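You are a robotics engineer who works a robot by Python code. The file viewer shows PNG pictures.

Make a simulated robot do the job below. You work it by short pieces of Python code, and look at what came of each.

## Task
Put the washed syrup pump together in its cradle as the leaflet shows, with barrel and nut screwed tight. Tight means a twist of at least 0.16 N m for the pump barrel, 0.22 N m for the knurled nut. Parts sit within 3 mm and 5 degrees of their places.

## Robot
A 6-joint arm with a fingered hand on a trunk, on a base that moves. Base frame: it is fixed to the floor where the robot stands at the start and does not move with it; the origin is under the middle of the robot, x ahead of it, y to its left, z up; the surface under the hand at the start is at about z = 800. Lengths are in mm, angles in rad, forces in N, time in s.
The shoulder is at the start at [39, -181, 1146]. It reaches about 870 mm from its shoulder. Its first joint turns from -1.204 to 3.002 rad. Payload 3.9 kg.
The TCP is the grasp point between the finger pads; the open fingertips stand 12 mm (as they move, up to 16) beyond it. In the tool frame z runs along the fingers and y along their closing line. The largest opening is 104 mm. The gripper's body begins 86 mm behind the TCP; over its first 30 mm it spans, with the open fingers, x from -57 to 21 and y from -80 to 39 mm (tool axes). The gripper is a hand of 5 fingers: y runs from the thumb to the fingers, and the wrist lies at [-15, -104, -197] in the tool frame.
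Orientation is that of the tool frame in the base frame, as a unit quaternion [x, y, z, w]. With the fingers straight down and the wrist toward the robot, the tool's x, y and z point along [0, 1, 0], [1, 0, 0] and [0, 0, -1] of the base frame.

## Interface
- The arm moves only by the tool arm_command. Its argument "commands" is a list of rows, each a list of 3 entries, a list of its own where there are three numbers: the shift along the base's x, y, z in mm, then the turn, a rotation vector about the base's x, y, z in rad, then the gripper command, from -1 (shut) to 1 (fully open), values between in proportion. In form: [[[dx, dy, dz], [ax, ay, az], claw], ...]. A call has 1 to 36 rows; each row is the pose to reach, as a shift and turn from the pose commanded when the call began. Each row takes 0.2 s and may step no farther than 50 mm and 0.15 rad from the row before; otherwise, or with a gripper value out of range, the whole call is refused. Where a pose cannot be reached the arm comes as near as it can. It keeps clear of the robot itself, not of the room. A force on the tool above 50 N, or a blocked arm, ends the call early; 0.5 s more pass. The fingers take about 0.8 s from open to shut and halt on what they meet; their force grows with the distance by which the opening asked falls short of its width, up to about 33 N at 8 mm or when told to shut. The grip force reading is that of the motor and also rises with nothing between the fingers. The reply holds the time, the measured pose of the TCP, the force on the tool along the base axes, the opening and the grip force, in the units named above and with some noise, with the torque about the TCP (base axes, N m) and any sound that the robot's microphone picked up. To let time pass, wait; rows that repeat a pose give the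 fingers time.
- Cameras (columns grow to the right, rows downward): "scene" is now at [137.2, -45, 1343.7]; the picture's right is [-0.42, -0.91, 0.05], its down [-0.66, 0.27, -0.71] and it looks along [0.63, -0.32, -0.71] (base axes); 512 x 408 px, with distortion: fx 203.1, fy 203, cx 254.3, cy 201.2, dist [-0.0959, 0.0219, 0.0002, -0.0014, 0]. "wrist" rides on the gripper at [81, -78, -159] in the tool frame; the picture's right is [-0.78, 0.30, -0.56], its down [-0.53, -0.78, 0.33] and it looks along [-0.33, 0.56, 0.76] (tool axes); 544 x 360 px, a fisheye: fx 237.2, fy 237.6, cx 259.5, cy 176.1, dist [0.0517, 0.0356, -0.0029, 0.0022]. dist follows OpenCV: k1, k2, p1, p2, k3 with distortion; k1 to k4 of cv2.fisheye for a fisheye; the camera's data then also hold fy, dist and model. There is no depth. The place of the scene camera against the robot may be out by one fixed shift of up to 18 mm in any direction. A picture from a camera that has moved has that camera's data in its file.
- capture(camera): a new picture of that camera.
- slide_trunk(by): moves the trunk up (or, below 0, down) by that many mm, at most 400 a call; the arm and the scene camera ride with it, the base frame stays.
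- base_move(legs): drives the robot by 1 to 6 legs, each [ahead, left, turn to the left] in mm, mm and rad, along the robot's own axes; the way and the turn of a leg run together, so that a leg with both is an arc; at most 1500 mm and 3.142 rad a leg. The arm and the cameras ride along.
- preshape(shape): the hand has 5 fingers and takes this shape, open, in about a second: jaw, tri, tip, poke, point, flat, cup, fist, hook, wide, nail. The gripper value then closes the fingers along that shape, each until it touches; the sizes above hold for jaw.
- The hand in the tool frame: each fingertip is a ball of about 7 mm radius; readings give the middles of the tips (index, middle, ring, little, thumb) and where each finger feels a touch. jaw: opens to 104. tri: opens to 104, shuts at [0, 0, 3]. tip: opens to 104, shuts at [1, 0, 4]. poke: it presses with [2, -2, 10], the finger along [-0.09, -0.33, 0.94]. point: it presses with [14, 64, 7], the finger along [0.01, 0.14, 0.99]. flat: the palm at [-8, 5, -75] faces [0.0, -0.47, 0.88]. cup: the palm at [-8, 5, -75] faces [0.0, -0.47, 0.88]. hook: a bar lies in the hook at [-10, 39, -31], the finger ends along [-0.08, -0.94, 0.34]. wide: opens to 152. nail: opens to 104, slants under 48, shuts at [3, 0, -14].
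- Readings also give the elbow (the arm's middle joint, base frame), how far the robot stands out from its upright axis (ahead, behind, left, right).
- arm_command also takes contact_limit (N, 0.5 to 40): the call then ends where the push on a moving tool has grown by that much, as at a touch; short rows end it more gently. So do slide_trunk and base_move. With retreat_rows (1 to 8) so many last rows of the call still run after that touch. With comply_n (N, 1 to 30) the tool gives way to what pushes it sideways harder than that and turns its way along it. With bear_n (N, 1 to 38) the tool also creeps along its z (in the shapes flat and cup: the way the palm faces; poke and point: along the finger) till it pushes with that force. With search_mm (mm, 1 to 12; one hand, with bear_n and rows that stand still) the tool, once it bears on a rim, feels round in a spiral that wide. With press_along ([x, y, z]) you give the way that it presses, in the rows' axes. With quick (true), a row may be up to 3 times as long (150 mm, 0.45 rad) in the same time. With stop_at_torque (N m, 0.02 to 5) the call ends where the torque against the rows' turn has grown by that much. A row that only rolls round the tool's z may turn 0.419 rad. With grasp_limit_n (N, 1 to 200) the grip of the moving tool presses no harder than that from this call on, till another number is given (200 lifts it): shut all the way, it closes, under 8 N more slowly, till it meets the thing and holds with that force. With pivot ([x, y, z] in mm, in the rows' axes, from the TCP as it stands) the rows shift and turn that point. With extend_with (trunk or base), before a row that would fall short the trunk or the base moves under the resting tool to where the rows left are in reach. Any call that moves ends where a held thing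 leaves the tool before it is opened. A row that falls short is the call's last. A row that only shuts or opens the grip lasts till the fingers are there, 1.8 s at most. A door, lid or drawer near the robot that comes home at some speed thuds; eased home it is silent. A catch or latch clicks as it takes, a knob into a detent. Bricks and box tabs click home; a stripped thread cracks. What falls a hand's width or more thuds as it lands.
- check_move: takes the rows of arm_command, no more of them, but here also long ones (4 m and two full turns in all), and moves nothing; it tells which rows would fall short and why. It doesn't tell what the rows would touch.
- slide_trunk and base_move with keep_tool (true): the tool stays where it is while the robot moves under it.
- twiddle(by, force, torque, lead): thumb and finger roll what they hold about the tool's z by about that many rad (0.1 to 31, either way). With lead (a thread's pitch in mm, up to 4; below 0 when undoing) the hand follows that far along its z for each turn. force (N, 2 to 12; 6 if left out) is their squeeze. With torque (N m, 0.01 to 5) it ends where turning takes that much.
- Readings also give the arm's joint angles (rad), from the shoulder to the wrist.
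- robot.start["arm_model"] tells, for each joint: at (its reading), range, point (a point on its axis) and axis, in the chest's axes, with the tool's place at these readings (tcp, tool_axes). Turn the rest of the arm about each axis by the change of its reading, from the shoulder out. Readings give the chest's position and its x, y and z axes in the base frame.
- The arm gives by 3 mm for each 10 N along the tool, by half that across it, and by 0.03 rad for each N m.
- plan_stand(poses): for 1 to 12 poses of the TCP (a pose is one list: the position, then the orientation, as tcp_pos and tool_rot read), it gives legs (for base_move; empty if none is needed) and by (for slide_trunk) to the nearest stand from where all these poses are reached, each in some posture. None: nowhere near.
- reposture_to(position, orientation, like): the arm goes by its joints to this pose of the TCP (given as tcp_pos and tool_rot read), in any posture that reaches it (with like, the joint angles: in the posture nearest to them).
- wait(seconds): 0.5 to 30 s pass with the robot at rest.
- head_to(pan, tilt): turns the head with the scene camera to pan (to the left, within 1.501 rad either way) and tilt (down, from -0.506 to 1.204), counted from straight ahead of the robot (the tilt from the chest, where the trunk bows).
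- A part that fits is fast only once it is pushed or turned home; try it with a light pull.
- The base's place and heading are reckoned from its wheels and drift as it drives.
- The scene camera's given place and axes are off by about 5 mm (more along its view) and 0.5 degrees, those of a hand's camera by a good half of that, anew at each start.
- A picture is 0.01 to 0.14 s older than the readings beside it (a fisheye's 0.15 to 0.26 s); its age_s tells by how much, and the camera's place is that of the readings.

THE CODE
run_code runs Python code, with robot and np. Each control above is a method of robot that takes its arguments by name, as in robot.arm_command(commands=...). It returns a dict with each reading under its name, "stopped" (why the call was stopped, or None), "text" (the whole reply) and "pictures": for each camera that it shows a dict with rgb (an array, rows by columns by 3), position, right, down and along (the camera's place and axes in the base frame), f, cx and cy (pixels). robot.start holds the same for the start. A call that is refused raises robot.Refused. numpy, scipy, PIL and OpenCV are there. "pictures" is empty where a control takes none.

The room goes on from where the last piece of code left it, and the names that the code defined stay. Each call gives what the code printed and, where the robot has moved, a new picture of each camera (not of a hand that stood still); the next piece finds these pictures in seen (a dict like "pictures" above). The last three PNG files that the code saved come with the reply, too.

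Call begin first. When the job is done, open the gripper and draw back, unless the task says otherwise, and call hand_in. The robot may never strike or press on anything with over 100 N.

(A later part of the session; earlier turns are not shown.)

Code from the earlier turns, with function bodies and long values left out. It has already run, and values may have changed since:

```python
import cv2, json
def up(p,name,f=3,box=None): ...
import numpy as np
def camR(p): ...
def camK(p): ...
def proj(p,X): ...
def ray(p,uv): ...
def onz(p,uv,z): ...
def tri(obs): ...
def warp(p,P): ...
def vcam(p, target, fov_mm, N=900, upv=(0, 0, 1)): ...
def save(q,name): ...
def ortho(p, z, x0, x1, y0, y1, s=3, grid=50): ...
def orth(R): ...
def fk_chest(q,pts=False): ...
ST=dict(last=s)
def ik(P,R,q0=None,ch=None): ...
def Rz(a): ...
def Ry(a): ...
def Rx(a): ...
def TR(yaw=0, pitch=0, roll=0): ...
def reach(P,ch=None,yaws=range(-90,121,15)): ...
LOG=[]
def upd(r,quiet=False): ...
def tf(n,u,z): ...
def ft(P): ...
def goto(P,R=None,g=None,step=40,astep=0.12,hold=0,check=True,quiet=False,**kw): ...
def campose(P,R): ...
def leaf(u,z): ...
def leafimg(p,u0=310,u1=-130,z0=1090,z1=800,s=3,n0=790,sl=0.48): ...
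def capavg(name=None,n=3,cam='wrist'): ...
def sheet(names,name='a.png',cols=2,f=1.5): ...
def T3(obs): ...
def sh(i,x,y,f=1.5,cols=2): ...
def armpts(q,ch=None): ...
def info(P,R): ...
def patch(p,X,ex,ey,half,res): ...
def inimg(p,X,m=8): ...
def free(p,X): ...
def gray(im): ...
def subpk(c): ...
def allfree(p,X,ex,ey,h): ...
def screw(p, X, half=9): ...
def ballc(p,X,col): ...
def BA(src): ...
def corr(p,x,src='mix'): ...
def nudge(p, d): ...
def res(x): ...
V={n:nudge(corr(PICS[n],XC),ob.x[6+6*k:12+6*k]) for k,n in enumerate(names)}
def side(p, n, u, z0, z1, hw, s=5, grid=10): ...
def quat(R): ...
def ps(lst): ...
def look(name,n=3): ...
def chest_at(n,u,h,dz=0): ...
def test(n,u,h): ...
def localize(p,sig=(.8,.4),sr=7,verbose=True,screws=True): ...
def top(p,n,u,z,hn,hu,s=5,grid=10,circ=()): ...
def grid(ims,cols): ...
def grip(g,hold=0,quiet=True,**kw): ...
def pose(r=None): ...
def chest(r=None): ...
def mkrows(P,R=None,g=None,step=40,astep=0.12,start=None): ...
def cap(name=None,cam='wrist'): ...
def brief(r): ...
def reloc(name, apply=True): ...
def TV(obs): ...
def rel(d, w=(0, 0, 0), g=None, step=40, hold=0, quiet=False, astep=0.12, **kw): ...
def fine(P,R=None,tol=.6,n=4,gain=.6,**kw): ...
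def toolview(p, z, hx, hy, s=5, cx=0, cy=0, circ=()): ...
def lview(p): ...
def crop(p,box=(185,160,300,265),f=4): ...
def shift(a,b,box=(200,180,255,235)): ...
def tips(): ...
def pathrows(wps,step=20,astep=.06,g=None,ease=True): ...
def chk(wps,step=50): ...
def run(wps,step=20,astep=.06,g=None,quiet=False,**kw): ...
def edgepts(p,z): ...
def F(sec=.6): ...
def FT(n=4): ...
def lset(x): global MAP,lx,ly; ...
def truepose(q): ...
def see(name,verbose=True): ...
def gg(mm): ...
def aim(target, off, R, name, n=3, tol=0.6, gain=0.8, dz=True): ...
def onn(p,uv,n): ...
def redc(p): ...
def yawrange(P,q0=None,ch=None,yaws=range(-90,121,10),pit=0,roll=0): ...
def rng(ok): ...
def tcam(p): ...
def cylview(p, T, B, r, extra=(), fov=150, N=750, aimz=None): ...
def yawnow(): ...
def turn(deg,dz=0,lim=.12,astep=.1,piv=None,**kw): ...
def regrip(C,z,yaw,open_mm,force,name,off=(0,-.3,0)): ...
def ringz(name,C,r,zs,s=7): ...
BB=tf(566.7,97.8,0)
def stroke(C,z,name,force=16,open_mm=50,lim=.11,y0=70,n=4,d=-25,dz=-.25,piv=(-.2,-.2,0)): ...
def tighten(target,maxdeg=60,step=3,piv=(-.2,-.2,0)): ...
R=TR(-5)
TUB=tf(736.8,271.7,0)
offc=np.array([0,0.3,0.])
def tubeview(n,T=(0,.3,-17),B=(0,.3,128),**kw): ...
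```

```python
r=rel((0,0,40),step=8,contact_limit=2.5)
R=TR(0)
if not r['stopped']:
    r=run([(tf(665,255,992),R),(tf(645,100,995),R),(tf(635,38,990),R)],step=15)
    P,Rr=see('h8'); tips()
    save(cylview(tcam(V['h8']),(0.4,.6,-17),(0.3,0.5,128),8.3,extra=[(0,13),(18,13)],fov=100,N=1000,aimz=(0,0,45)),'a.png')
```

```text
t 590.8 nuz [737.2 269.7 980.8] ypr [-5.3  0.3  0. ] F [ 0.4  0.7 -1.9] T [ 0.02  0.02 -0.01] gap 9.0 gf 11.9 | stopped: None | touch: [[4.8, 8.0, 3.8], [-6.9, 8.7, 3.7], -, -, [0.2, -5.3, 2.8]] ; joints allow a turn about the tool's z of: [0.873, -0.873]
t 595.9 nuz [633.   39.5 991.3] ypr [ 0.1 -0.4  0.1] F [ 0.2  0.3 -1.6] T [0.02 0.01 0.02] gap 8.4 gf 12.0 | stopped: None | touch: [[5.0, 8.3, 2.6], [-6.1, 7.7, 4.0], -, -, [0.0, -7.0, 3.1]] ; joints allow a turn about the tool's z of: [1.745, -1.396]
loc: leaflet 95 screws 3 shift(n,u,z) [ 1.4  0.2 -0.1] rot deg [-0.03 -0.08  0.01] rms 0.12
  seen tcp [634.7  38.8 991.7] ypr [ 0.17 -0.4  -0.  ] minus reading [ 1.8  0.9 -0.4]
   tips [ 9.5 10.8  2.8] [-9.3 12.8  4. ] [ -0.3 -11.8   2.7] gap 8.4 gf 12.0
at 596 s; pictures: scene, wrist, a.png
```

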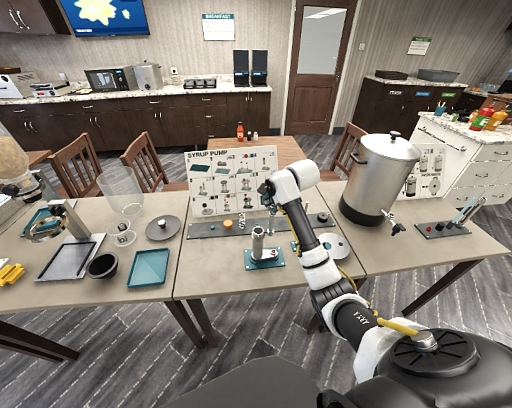

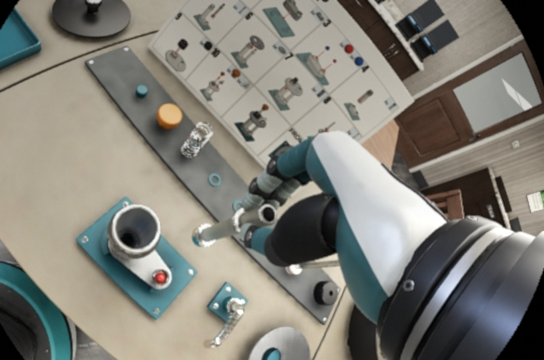

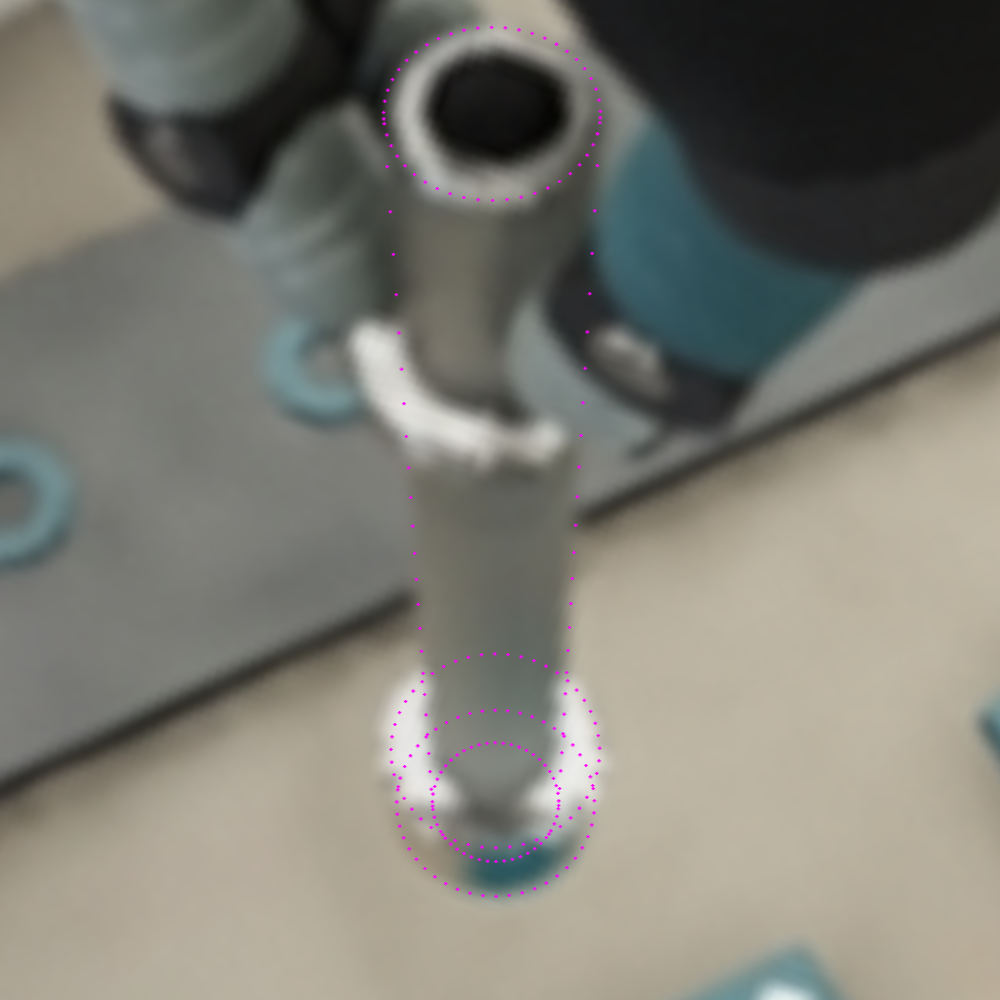

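```python
save(grid([top(V[n],567,38,842,18,18,12,circ=[(567,38.3,9.7),(567,38.3,7)]) for n in ('h8','h2','f10')]+[top(V[n],567,98,965,26,26,8,circ=[(566.7,97.8,18),(566.7,97.8,15)]) for n in ('h8','h2')],3),'a.png')
```

```text
at 596 s; pictures: a.png
```

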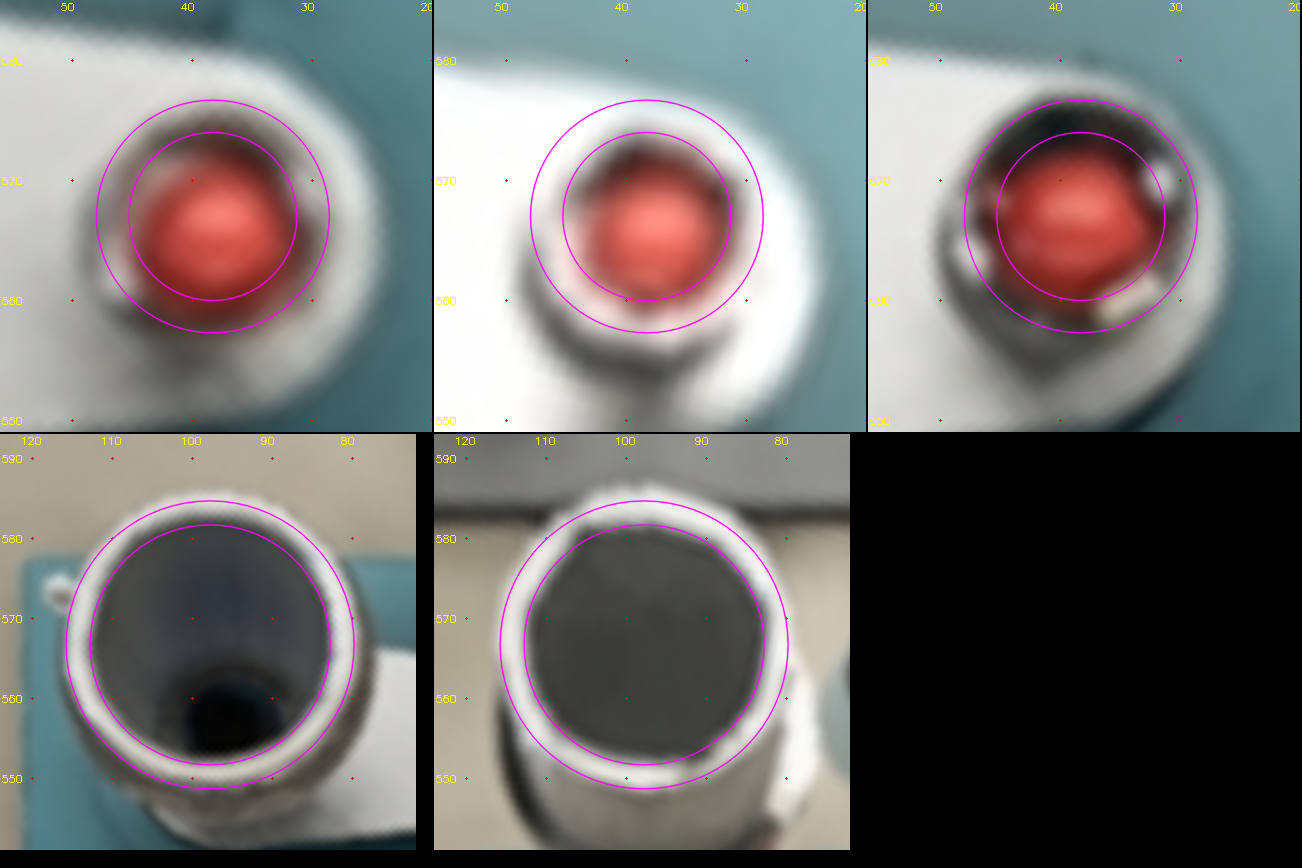

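```python
SB=tf(566,37.7,0); BB=tf(567.3,97.7,0); offT=np.array([.4,.6,128.])
r=run([(SB+[0,0,858]-R@offT,R)],step=10)
P,Rr=aim(SB+[0,0,849],offT,R,'h9',n=4,tol=.5)
def tv(n): return cylview(tcam(V[n]),(0.4,.6,-17),offT,8.3,extra=[(0,13),(18,13)],fov=80,N=700,aimz=(0,0,85))
a=tv('h9')
r=rel((0,0,-22),step=1.2,contact_limit=3)
print(FT(2)); P,Rr=see('h10'); print('foot',ft(P+Rr@offT)); tips()
save(grid([a,tv('h10')],2),'a.png')
```

```text
t 598.8 nuz [566.1  38.1 985.5] ypr [0.2 0.  0.2] F [-0.7 -0.5 -1.8] T [ 0.02 -0.02  0.01] gap 8.4 gf 11.8 | stopped: None | touch: [[4.7, 8.5, 2.7], [-5.4, 7.5, 3.5], -, -, [0.1, -6.6, 3.0]] ; joints allow a turn about the tool's z of: [1.396, -1.396]
  aim err [-0.7 -1.2 -8.3] rot [-0.13 -0.08 -0.14] seen-reading [ 0.2 -0.3 -0.1]
  aim err [-1.  -0.2 -2. ] rot [-0.14 -0.11 -0.16] seen-reading [ 0.9  1.  -0. ]
  aim err [-0.1 -0.6 -0.7] rot [-0.14 -0.04 -0.14] seen-reading [ 0.7 -1.1 -0.1]
  aim err [-0.2 -0.4 -1. ] rot [ 0.4   0.27 -0.13] seen-reading [ 0.6  0.3 -0.8]
t 606.9 nuz [564.5  37.4 957.7] ypr [ 0.   0.3 -0.5] F [ 1.6 -2.1  0.4] T [ 0.   -0.01  0.  ] gap 9.6 gf 11.7 | stopped: stopped in row 19: the force on the tool changed by as much as was asked; the commanded pose now lies on the row's line, as far along as the tool got | touch: [[5.9, 6.9, 3.5], [-4.6, 7.5, 5.8], -, -, [-0.2, -7.4, 3.0]] ; joints allow a turn about the tool's z of: [1.571, -1.571] ; heard: snap ; stopped in row 19: the force on the tool changed by as much as was asked; the commanded pose now lies on the row's line, as far along as the tool got
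(array([ 0.82, -1.85, -0.48]), array([-0.013,  0.007, -0.005]))
loc: leaflet 91 screws 3 shift(n,u,z) [0.4 0.2 0.1] rot deg [-0.01  0.04 -0.03] rms 0.07
  seen tcp [565.3  37.9 958.2] ypr [ 0.14  0.24 -0.5 ] minus reading [0.9 0.2 0.5]
foot [566.629  37.531 830.247]
   tips [ 9.8 11.   3.1] [-8.  11.6  3. ] [ -0.3 -11.8   2.7] gap 9.6 gf 11.9
at 608 s; pictures: scene, wrist, a.png
```

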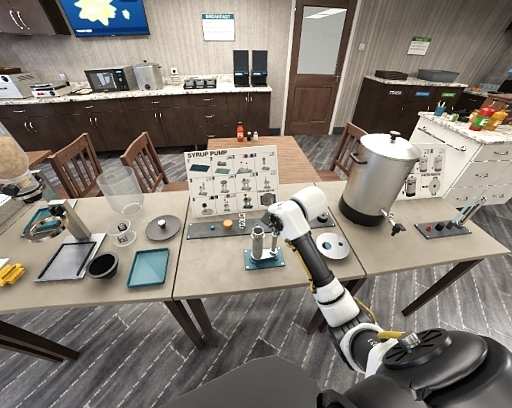

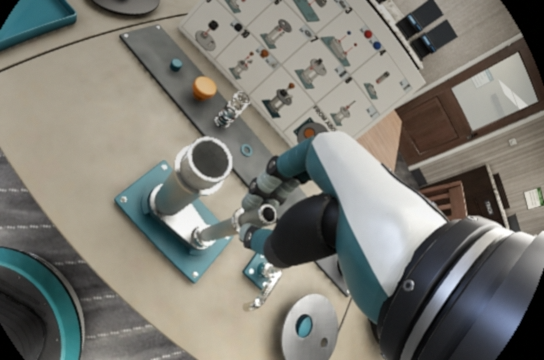

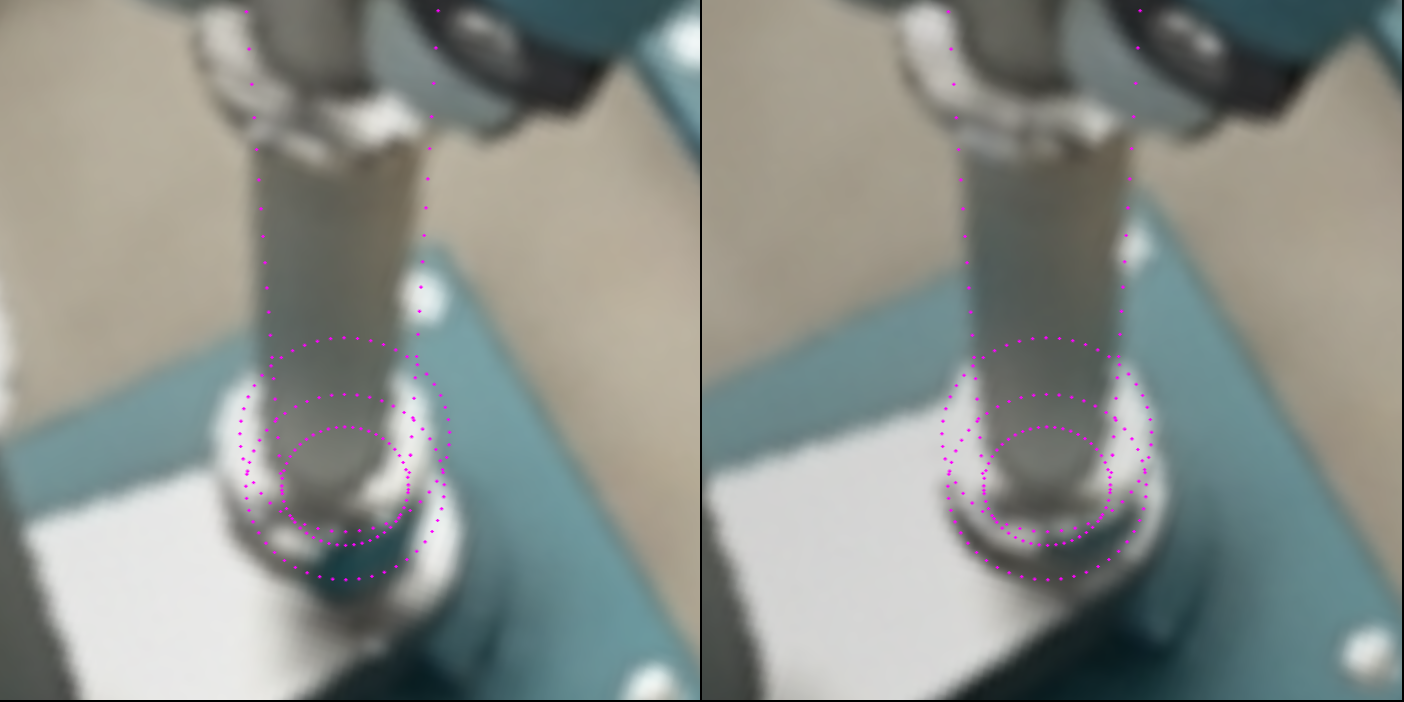

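```python
r=rel((0,0,-5),step=1,contact_limit=8); print(FT(2))
r=rel((0,0,6),step=1,contact_limit=4); print(FT(2))
for k in range(3):
    if FT(1)[0][2]<-2.6: break
    r=rel((0,0,1),step=1,hold=1); 
print(FT(2)); P,Rr=see('h11')
r=rel((0,0,-1.2),hold=1)
r=grip(gg(38),quiet=False); r=rel((0,0,45),step=12,hold=1); P,Rr=see('h12')
save(grid([top(V['h12'],567,68,z,28,55,7,circ=c) for z,c in ((975,[(566,37.7,8.3)]),(965,[(567.3,97.7,18)]))],1),'a.png')
```

```text
t 609.7 nuz [564.2  37.7 958.1] ypr [ 0.3  0.4 -0.4] F [ 0.2 -1.2  6.5] T [0.01 0.06 0.08] gap 11.0 gf 11.9 | stopped: None | touch: [[5.5, 6.7, 2.2], [-6.7, 6.4, 3.3], -, -, [-0.6, -7.2, 3.1]] ; joints allow a turn about the tool's z of: [1.571, -1.571]
(array([ 0.31, -0.99,  6.62]), array([-0.002,  0.057,  0.04 ]))
t 612.1 nuz [565.   37.2 958.8] ypr [ 0.   0.2 -0.5] F [ 0.2 -0.8 -1.5] T [-0.03  0.01  0.06] gap 9.4 gf 11.8 | stopped: None | touch: [[6.2, 7.9, 2.9], [-5.7, 8.2, 3.8], -, -, [0.5, -6.7, 2.6]] ; joints allow a turn about the tool's z of: [1.571, -1.571]
(array([ 0.17, -0.63, -2.77]), array([-0.011,  0.002,  0.03 ]))
(array([-0.05, -0.6 , -2.89]), array([-0.019, -0.006,  0.015]))
loc: leaflet 91 screws 3 shift(n,u,z) [ 0.1 -0.1 -0.2] rot deg [0.01 0.03 0.02] rms 0.07
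  seen tcp [565.5  37.4 958.6] ypr [ 0.21  0.15 -0.47] minus reading [ 0.2  0.1 -0.3]
t 615.7 nuz [564.9  37.2 958.9] ypr [ 0.   0.2 -0.6] F [ 0.6 -1.5 -2.1] T [ 0.01 -0.03  0.04] gap 9.3 gf 11.8 | stopped: None | touch: [[6.7, 8.7, 3.1], [-5.6, 8.5, 5.0], -, -, [1.5, -6.7, 3.2]] ; joints allow a turn about the tool's z of: [1.571, -1.571]
t 617.2 nuz [563.8  38.3 958.6] ypr [ 0.   0.2 -0.4] F [ 0.5 -0.7 -0.7] T [0.   0.   0.03] gap 38.8 gf 0.0 | stopped: None | mean force: [0.19, -0.36, -0.08] ; joints allow a turn about the tool's z of: [1.571, -1.571]
t 618.5 nuz [ 564.4   37.3 1004. ] ypr [ 0.   0.2 -0.4] F [-1.   0.8  0. ] T [-0.01  0.01  0.01] gap 38.8 gf 0.0 | stopped: None | joints allow a turn about the tool's z of: [1.396, -1.396]
loc: leaflet 106 screws 3 shift(n,u,z) [ 1.3 -0.3 -0.1] rot deg [ 0.04 -0.02 -0.01] rms 0.07
  seen tcp [ 565.3   36.7 1003.3] ypr [ 0.13  0.16 -0.47] minus reading [ 1.1 -0.4 -0.4]
at 619 s; pictures: scene, wrist, a.png
```

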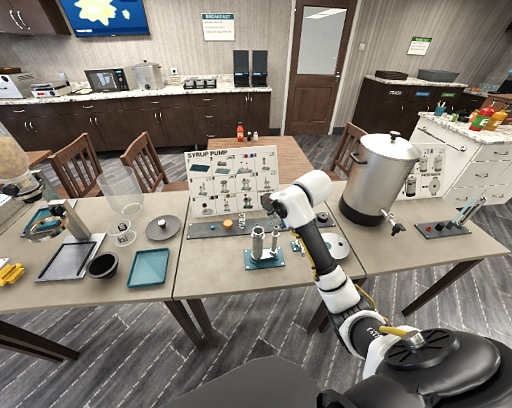

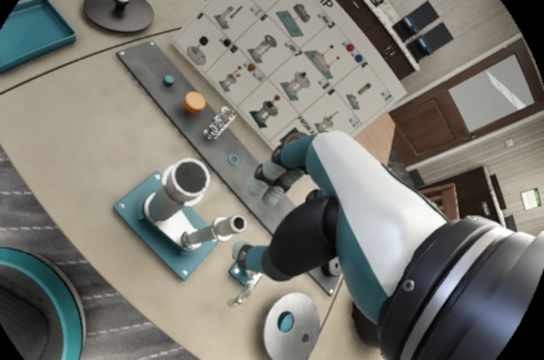

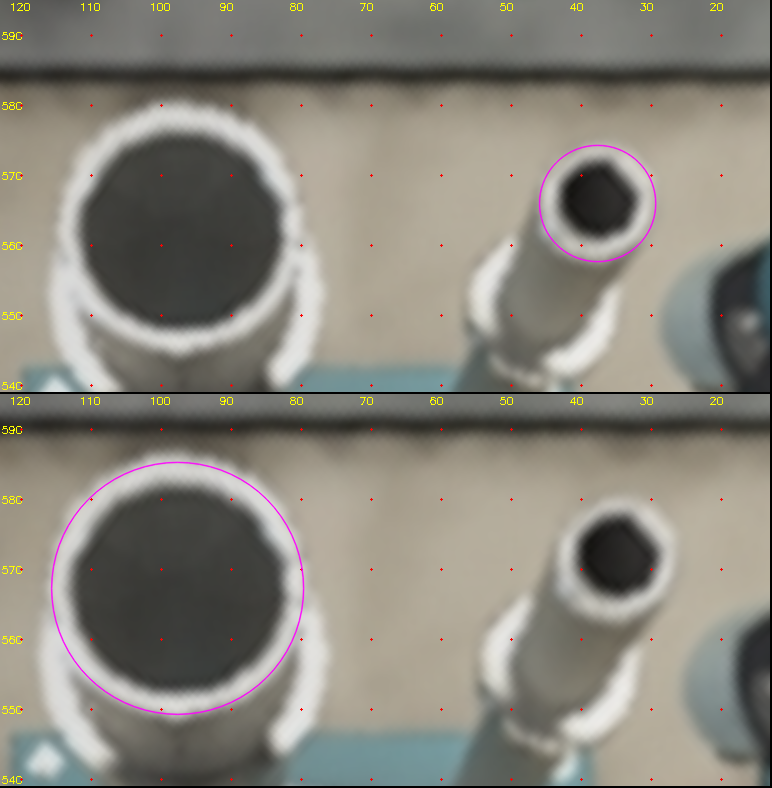

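```python
cp,cR=chest(); print(ST['last']['trunk travel left (down, up)'],ST['last']['robot x, y, heading'])
for dn,du,dz in [(0,0,0),(0,0,70),(-30,0,0),(-30,0,70),(-30,-30,0),(-30,-30,70)]:
    ch=(cp+tf(dn,du,dz),cR)
    print((dn,du,dz),'lid',[rng(yawrange(tf(576.3,-206.5,z),ch=ch,q0=[0,1.1,0,1.8,.6,-1.2,.8])) for z in (820,880)],'mid',rng(yawrange(tf(576,-100,990),ch=ch,q0=[0.2,.8,0,2,.6,-1.4,.6])),'pump',rng(yawrange(tf(567,72,985),ch=ch)))
save(grid([vcam(V[n],tf(576,-206,820),170,600)['rgb'] for n in ('h1','d3','v14','f1')],2),'a.png')
save(grid([top(V[n],576.3,-206.5,z,72,72,3.5,circ=[(576.3,-206.5,66),(576.3,-181,19),(576.3,-241,9)]) for z in (828,825) for n in ('v16','v17','h12')],3),'b.png')
```

```text
[-378.0, 79.0] [80.3, 173.5, 0.003]
(0, 0, 0) lid [[(-90, 60)], [(-90, 80)]] mid [(-80, -10), (30, 80)] pump [(-90, 80)]
(0, 0, 70) lid [[(-90, 40)], [(-90, 60)]] mid [(-90, 90)] pump [(-90, 90)]
(-30, 0, 0) lid [[(-90, 50)], [(-90, 60)]] mid [(-90, 80)] pump [(-90, 80)]
(-30, 0, 70) lid [[(-90, 30)], [(-90, 50)]] mid [(-90, 90), (110, 110)] pump [(-90, 90)]
(-30, -30, 0) lid [[(-90, 60)], [(-90, 70)]] mid [(-90, 80)] pump [(-90, 80)]
(-30, -30, 70) lid [[(-90, 40)], [(-90, 60)]] mid [(-90, 90), (120, 120)] pump [(-90, 90)]
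at 619 s; pictures: a.png, b.png
```

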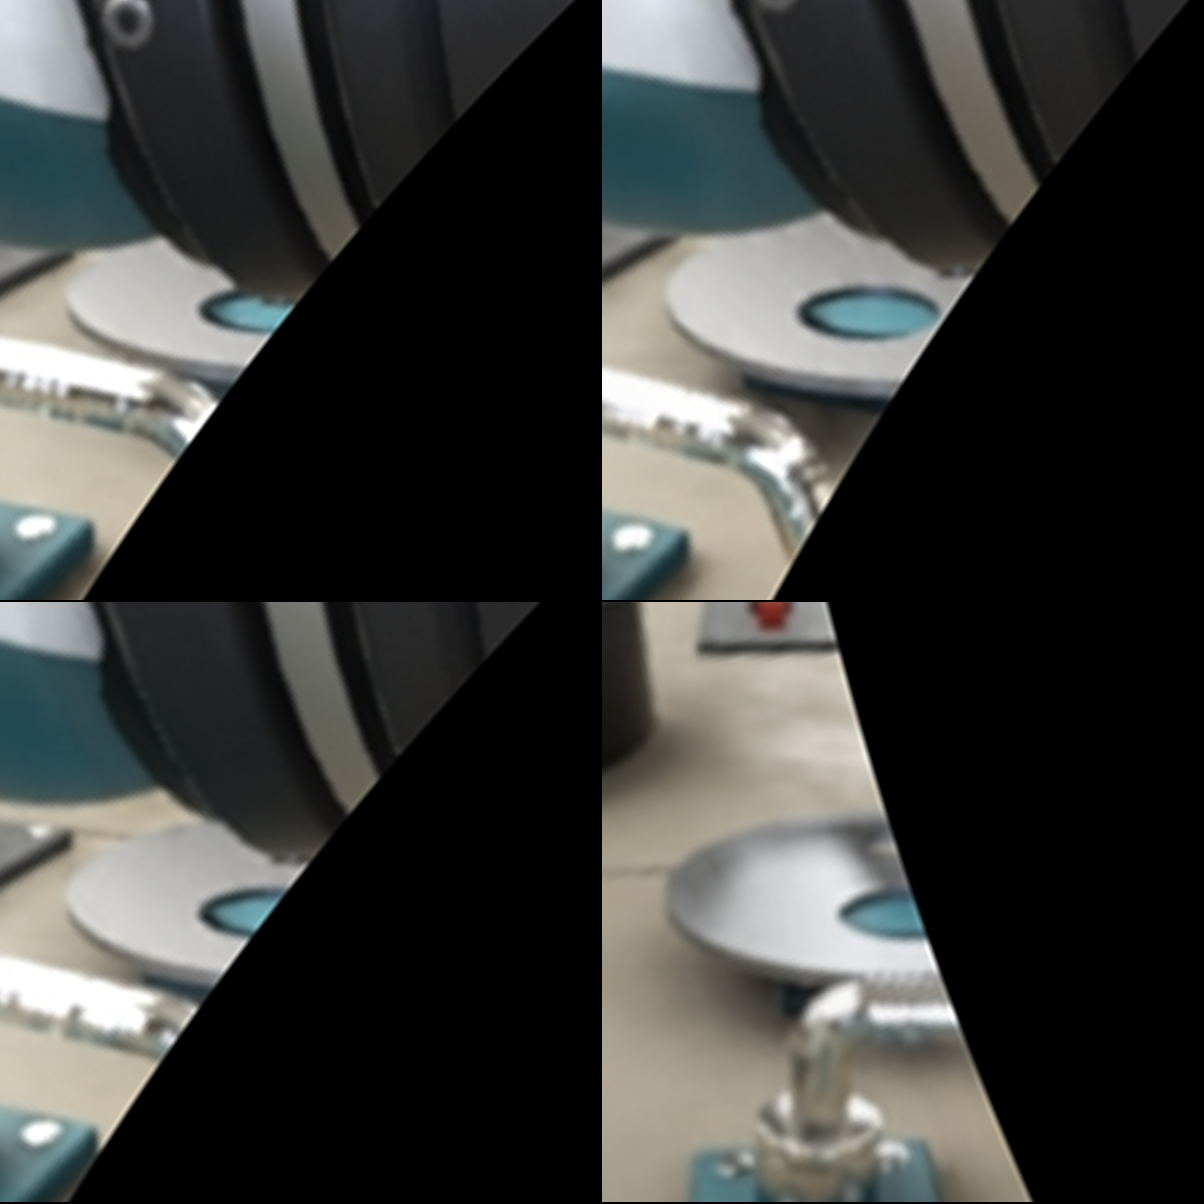

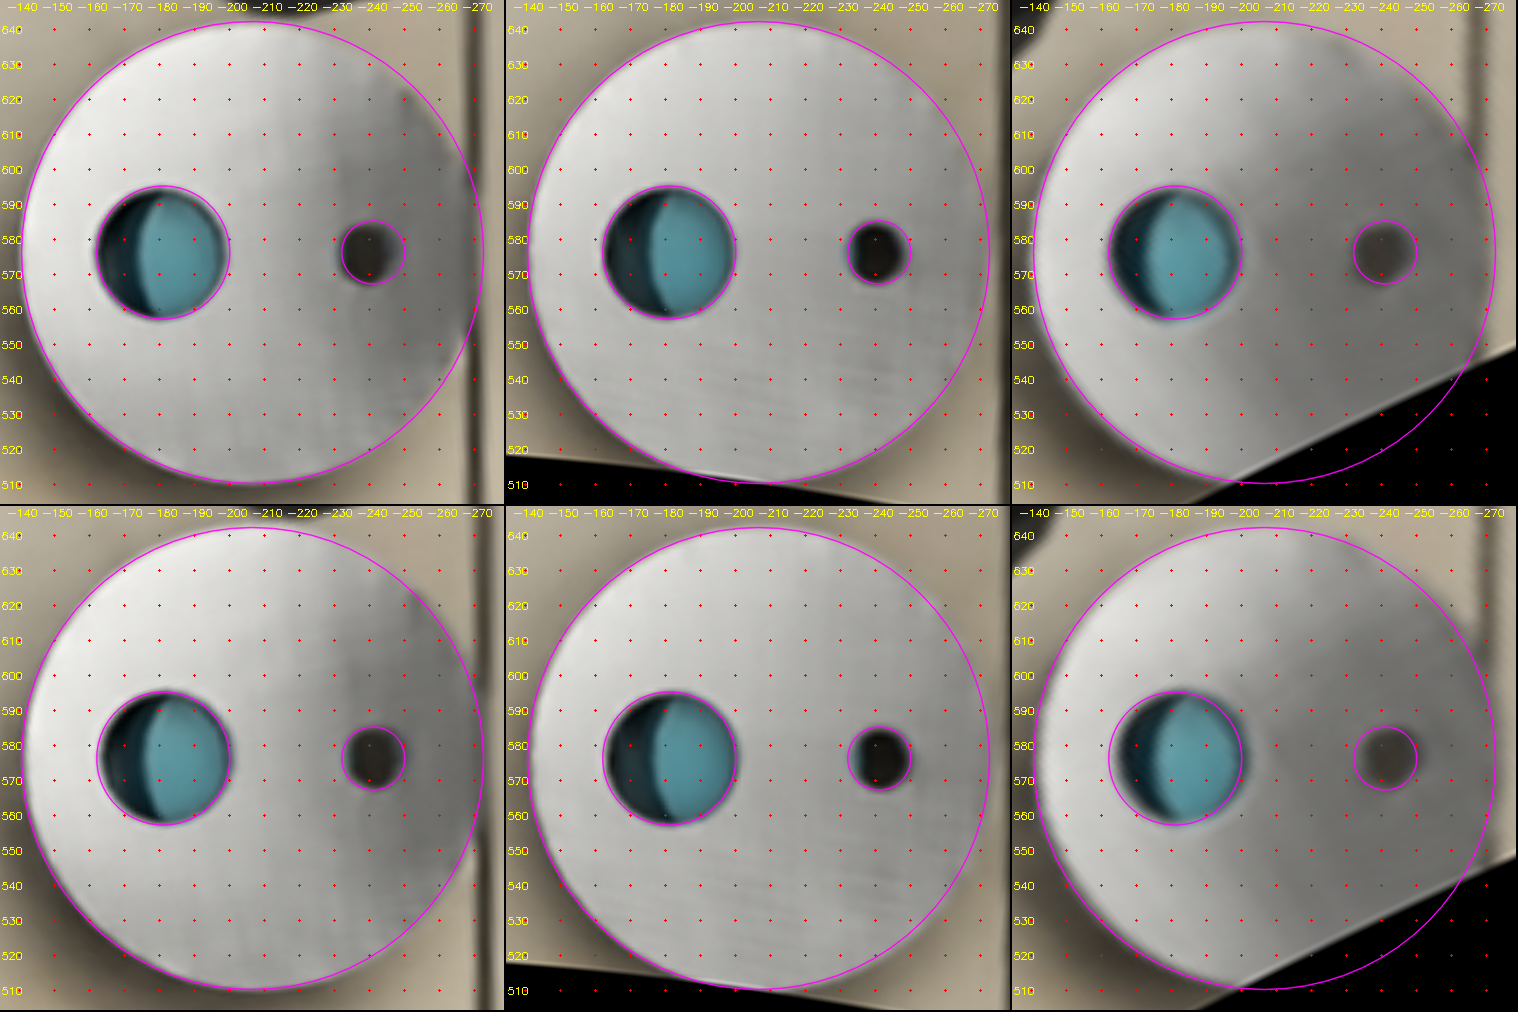

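```python
r=goto(tf(590,0,1005),TR(-10))
r=upd(robot.slide_trunk(by=45))
R=TR(-17.5); LID=tf(576.3,-206.5,0)
r=run([(tf(590,-120,1010),R),(LID+[0,0,930],R)],step=30,astep=.1)
upd(robot.preshape(shape='wide'),True); ST['g']=1
r=grip(.75); tips(); print(ST['last']['fingertips'])
P,Rr=see('i1')
def xview(p,x,y0,y1,z0,z1,s=5):
    q=tcam(p); ys=np.arange(y0,y1,1/s); zs=np.arange(z0,z1,1/s)
    Pp=np.stack(np.broadcast_arrays(x+0.,ys[None,:],zs[:,None]),-1); im=warp(q,Pp).copy()
    for z in np.arange(np.ceil(z0/10)*10,z1,10):
        v=int((z-z0)*s); cv2.putText(im,str(int(z)),(1,v+4),0,.35,(255,255,0),1)
        for y in np.arange(np.ceil(y0/10)*10,y1,10): cv2.circle(im,(int((y-y0)*s),v),1,(255,0,0),-1)
    for y in np.arange(np.ceil(y0/10)*10,y1,10): cv2.putText(im,str(int(y)),(int((y-y0)*s)-8,10),0,.35,(255,255,0),1)
    return im
save(grid([xview(V['i1'],0,-110,0,-90,30),xview(V['i1'],6,10,120,-90,30)],2),'a.png')
up(cap(None,'scene'),'b.png',7,(270,180,390,280))
```

```text
t 619.9 nuz [ 591.6   -0.6 1004.7] ypr [-10.   -0.1   0.2] F [ 0.5 -0.4 -0.4] T [ 0.01 -0.04  0.  ] gap 38.8 gf 0.1 | stopped: None | joints allow a turn about the tool's z of: [1.222, -1.571]
t 621.0 nuz [ 590.2    0.6 1048. ] ypr [-10.   -0.1   0.2] F [-0.  -0.6  0. ] T [ 0.01 -0.02 -0.01] gap 38.8 gf 0.1 | stopped: None | 
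t 623.7 nuz [ 575.5 -207.5  932.4] ypr [-17.7   0.1  -0.1] F [ 0.4  0.2 -0.3] T [0.01 0.03 0.  ] gap 38.8 gf 0.0 | stopped: None | joints allow a turn about the tool's z of: [1.92, -1.745]
   tips [ 6.1 72.6 -5.4] [-11.6  73.7  -5.4] [  0.7 -73.5  -6.7] gap 132.5 gf 0.0
[[6.1, 72.6, -5.4], [-11.6, 73.7, -5.4], [-27.3, 74.0, -8.3], [-42.4, 69.7, -29.8], [0.7, -73.5, -6.7]]
loc: leaflet 1 screws 2 shift(n,u,z) [0.5 0.8 0. ] rot deg [ 0.07  0.02 -0.05] rms 0.12
  seen tcp [ 576.5 -206.2  932.6] ypr [-17.63   0.02  -0.02] minus reading [1.3 1.  0.2]
at 626 s; pictures: scene, wrist, a.png, b.png
```

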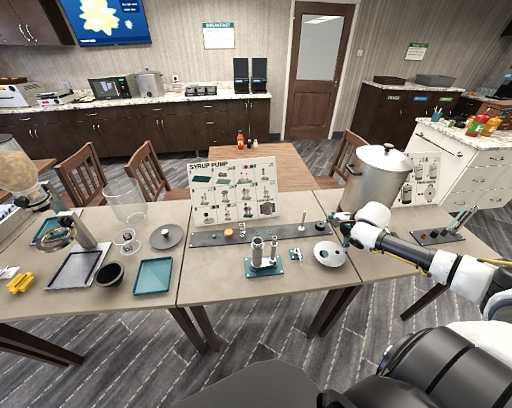

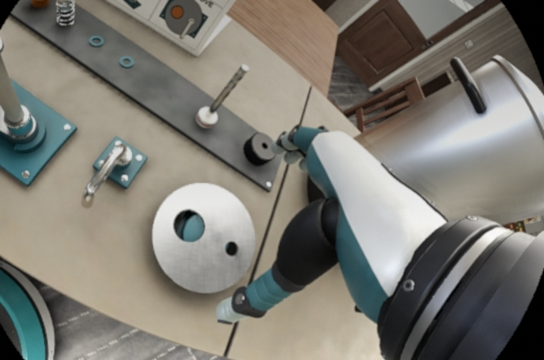

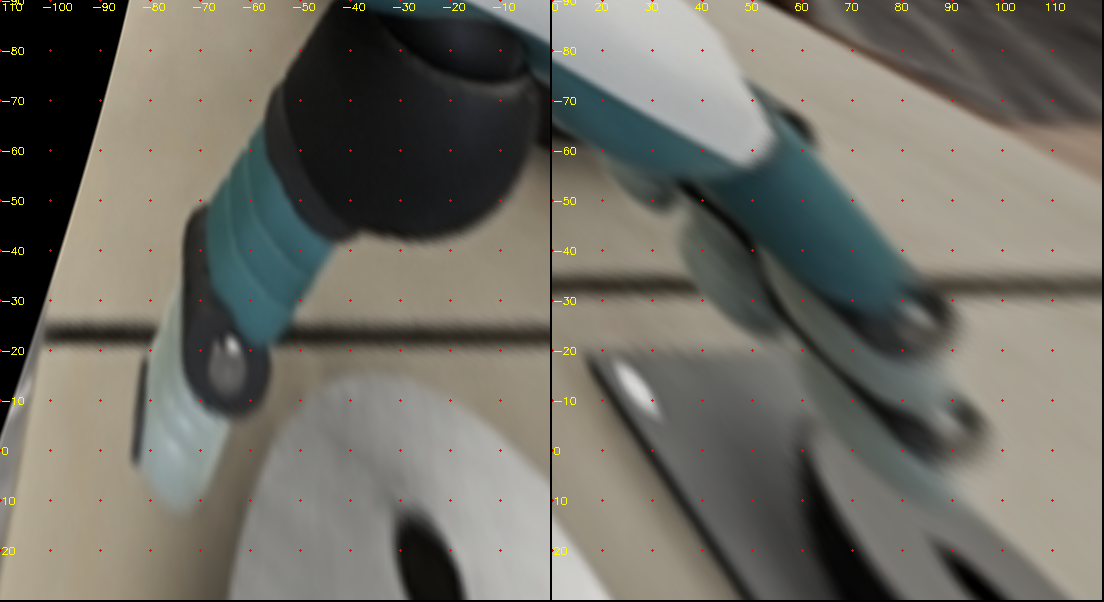

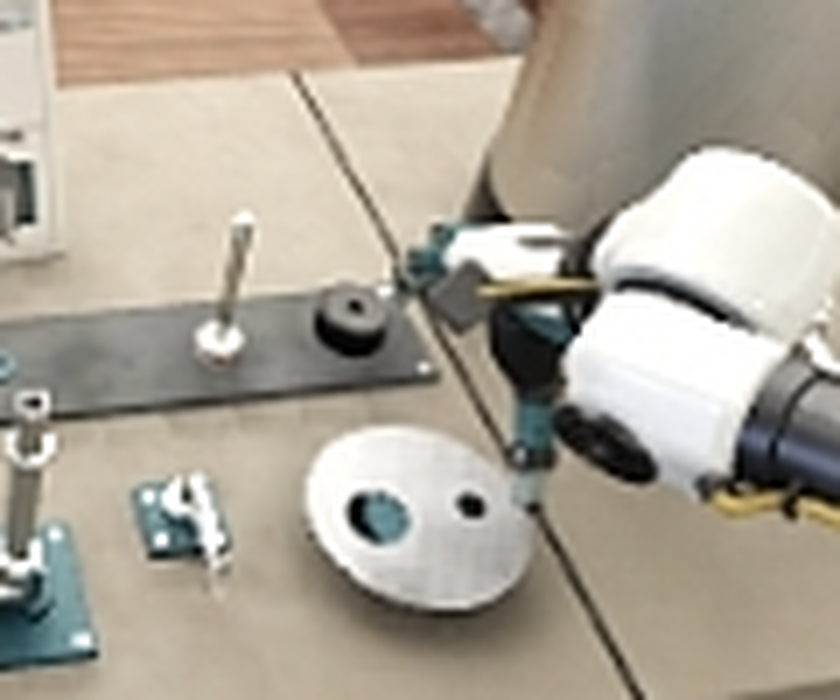

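```python
r=grip(.97); offl=np.array([-2.5,0,0.])
r=goto(LID+[0,0,850]-R@offl+tf(-1,-.8,0),R,step=20,hold=1)
P,Rr=see('i2'); print(ST['last']['fingertips'])
a=top(V['i2'],576.3,-206.5,826,85,85,4,circ=[(576.3,-206.5,66),(576.3,-181.5,19),(576.3,-241.5,9)])
r=rel((0,0,-36),step=6,contact_limit=3)
P,Rr=see('i3')
save(grid([a,toolview(V['i3'],-12,85,85,4,circ=[(-2.5,0,66),(22.5,0,19),(-37.5,0,9)])],2),'a.png')
```

```text
t 629.1 nuz [ 574.3 -204.6  850.1] ypr [-17.7  -0.1  -0.1] F [ 0.3  0.3 -0.4] T [-0.02  0.   -0.02] gap 148.4 gf 0.0 | stopped: None | joints allow a turn about the tool's z of: [2.443, -1.396]
no landmarks
  seen tcp [ 574.9 -204.2  849.8] ypr [-17.61   0.07  -0.02] minus reading [ 0.5  0.4 -0.4]
[[6.2, 81.8, -12.4], [-11.1, 82.4, -11.2], [-27.3, 81.7, -16.5], [-46.0, 77.0, -36.9], [0.1, -82.8, -14.0]]
t 631.5 nuz [ 576.9 -204.   814.4] ypr [-17.6   0.1  -0.1] F [ 0.   0.5 -0.3] T [0.   0.02 0.01] gap 148.4 gf 0.1 | stopped: None | joints allow a turn about the tool's z of: [2.094, -1.222]
no landmarks
  seen tcp [ 576.7 -204.8  814. ] ypr [-17.63   0.06  -0.03] minus reading [-0.2 -0.7 -0.5]
at 632 s; pictures: scene, wrist, a.png
```

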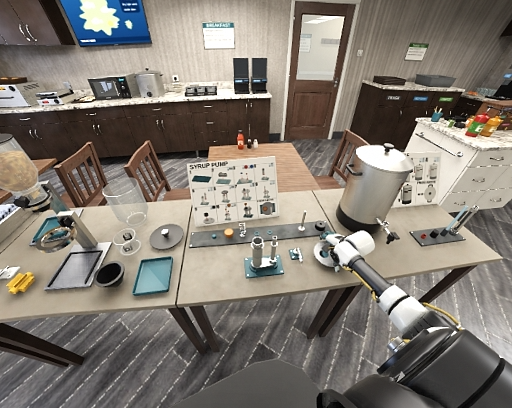

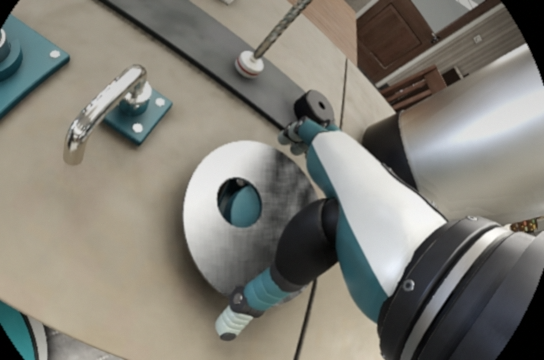

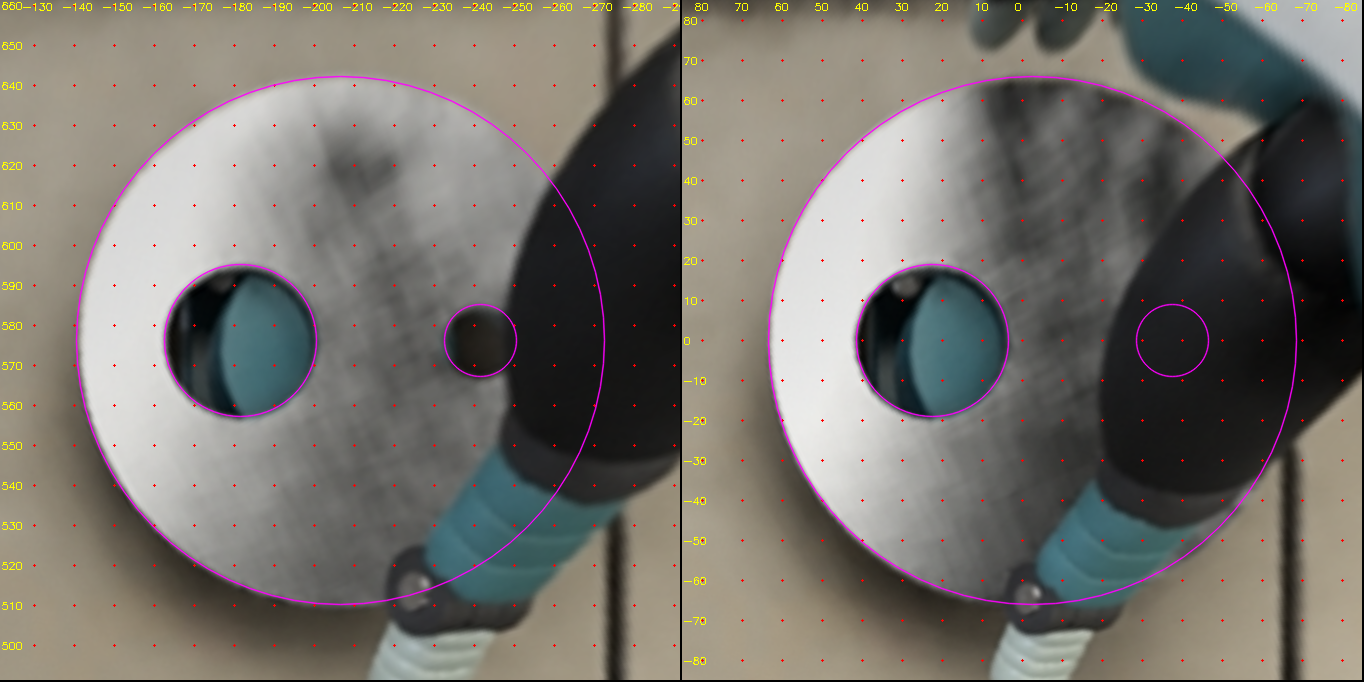

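```python
r=grip(.85,hold=1,grasp_limit_n=15)
for g in (.76,.68,.6):
    r=grip(g,hold=2,quiet=False,grasp_limit_n=15); print('  ',r['fingertips'])
look('i4')
def lidv(n,z=-12,c=(-2.7,-.3)): return toolview(V[n],z,80,80,4,circ=[(c[0],c[1],66),(c[0]+25,c[1],19),(c[0]-35,c[1],9)])
save(lidv('i4'),'a.png')
```

```text
t 633.7 nuz [ 577.6 -204.6  814.2] ypr [-17.7  -0.1  -0.1] F [-0.5  0.3  2.6] T [-0.01  0.06  0.  ] gap 141.9 gf 4.9 | stopped: None | mean force: [-0.4, 0.23, 1.18] ; touch: [[5.5, 66.9, -12.0], -, -, -, [-1.6, -64.4, -12.0]] ; joints allow a turn about the tool's z of: [2.094, -1.222]
   [[5.7, 74.5, -7.4], [-11.2, 75.3, -7.4], [-27.0, 70.2, -7.2], [-43.1, 68.6, -27.5], [0.0, -75.6, -9.3]]
t 635.3 nuz [ 577.9 -204.1  813.8] ypr [-17.7  -0.3   0. ] F [-0.3 -0.5  1.9] T [-0.01  0.05  0.  ] gap 141.9 gf 4.8 | stopped: None | mean force: [-0.77, 0.14, 1.54] ; touch: [[5.8, 66.4, -13.4], -, -, -, [-1.3, -63.7, -12.0]] ; joints allow a turn about the tool's z of: [2.269, -1.222]
   [[5.7, 74.5, -7.4], [-11.2, 75.3, -7.4], [-27.0, 70.2, -7.2], [-43.1, 68.6, -27.5], [0.0, -75.6, -9.3]]
t 636.0 nuz [ 577.9 -204.2  813.7] ypr [-17.8  -0.3   0. ] F [-1.5 -0.5  1.5] T [-0.02  0.09 -0.03] gap 141.9 gf 5.5 | stopped: None | mean force: [-0.92, 0.19, 1.48] ; touch: [[5.4, 66.9, -12.2], -, -, -, [-2.3, -62.5, -11.8]] ; joints allow a turn about the tool's z of: [2.269, -1.222]
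   [[5.7, 74.5, -7.4], [-11.2, 75.3, -7.4], [-27.0, 70.2, -7.2], [-43.1, 68.6, -27.5], [0.0, -75.6, -9.3]]
at 637 s; pictures: scene, wrist, a.png
```

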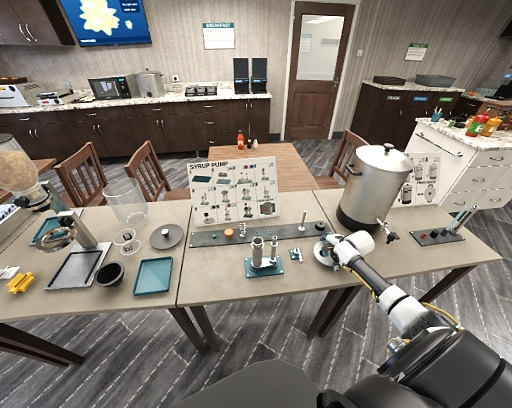

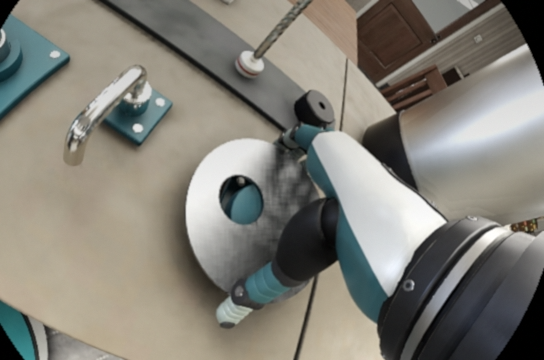

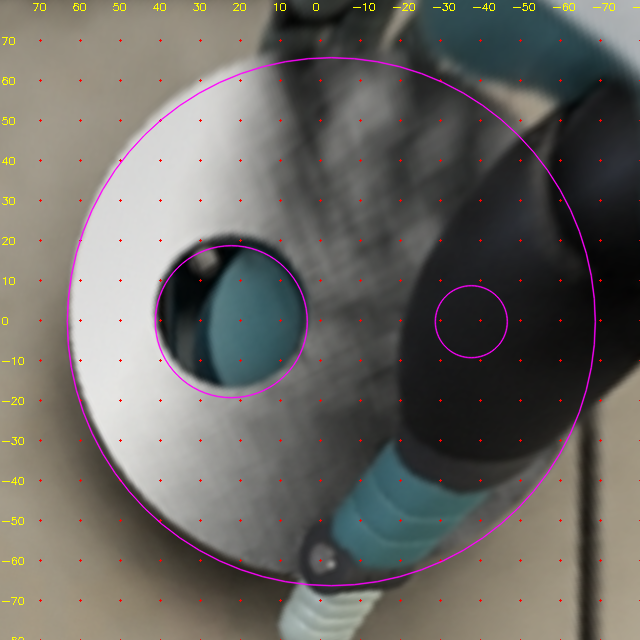

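```python
r=upd(robot.wait(seconds=2)); print('  ',r['fingertips'])
r=grip(-1,hold=4,quiet=False,grasp_limit_n=15); print('  ',r['fingertips'])
r=upd(robot.wait(seconds=1.5)); print('  ',r['fingertips'])
look('i5'); save(lidv('i5'),'a.png')
```

```text
t 638.5 nuz [ 577.  -204.2  814. ] ypr [-17.6  -0.    0. ] F [-0.9  0.8  2.4] T [ 0.05 -0.07  0.05] gap 128.2 gf 12.2 | stopped: None | mean force: [-0.1, 0.06, 1.54] ; touch: [[6.0, 66.5, -12.6], [-11.2, 66.9, -8.1], [-25.4, 64.1, -8.8], -, [-0.3, -63.7, -12.4]]
   [[6.3, 72.2, -6.5], [-11.0, 71.6, -4.4], [-28.6, 66.9, -5.4], [-42.5, 63.6, -23.2], [1.3, -71.0, -4.9]]
t 639.9 nuz [ 576.5 -204.4  814.2] ypr [-17.7  -0.    0. ] F [-1.5  0.8  3.5] T [ 0.02 -0.03 -0.02] gap 125.5 gf 14.6 | stopped: None | mean force: [-0.45, 0.33, 3.31] ; touch: [[6.7, 67.2, -11.7], [-10.1, 67.1, -8.0], [-25.6, 64.5, -9.7], -, [0.4, -63.2, -11.9]] ; joints allow a turn about the tool's z of: [2.269, -1.222]
   [[5.5, 72.8, -6.3], [-10.9, 71.1, -2.9], [-26.4, 67.6, -5.1], [-43.2, 61.1, -21.5], [0.3, -69.3, -3.5]]
t 641.4 nuz [ 577.6 -205.4  815.4] ypr [-17.6   0.1  -0.1] F [-0.2  0.2  3.9] T [ 0.01 -0.07 -0.01] gap 125.0 gf 14.8 | stopped: None | mean force: [0.71, 0.29, 3.64] ; touch: [[6.6, 66.4, -10.7], [-11.0, 65.8, -6.6], [-26.2, 63.5, -9.2], -, [-0.2, -63.4, -10.8]]
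   [[5.9, 72.1, -4.5], [-10.6, 70.5, -2.1], [-26.6, 66.5, -4.4], [-43.2, 61.1, -21.5], [1.8, -70.6, -4.1]]
at 642 s; pictures: scene, wrist, a.png
```

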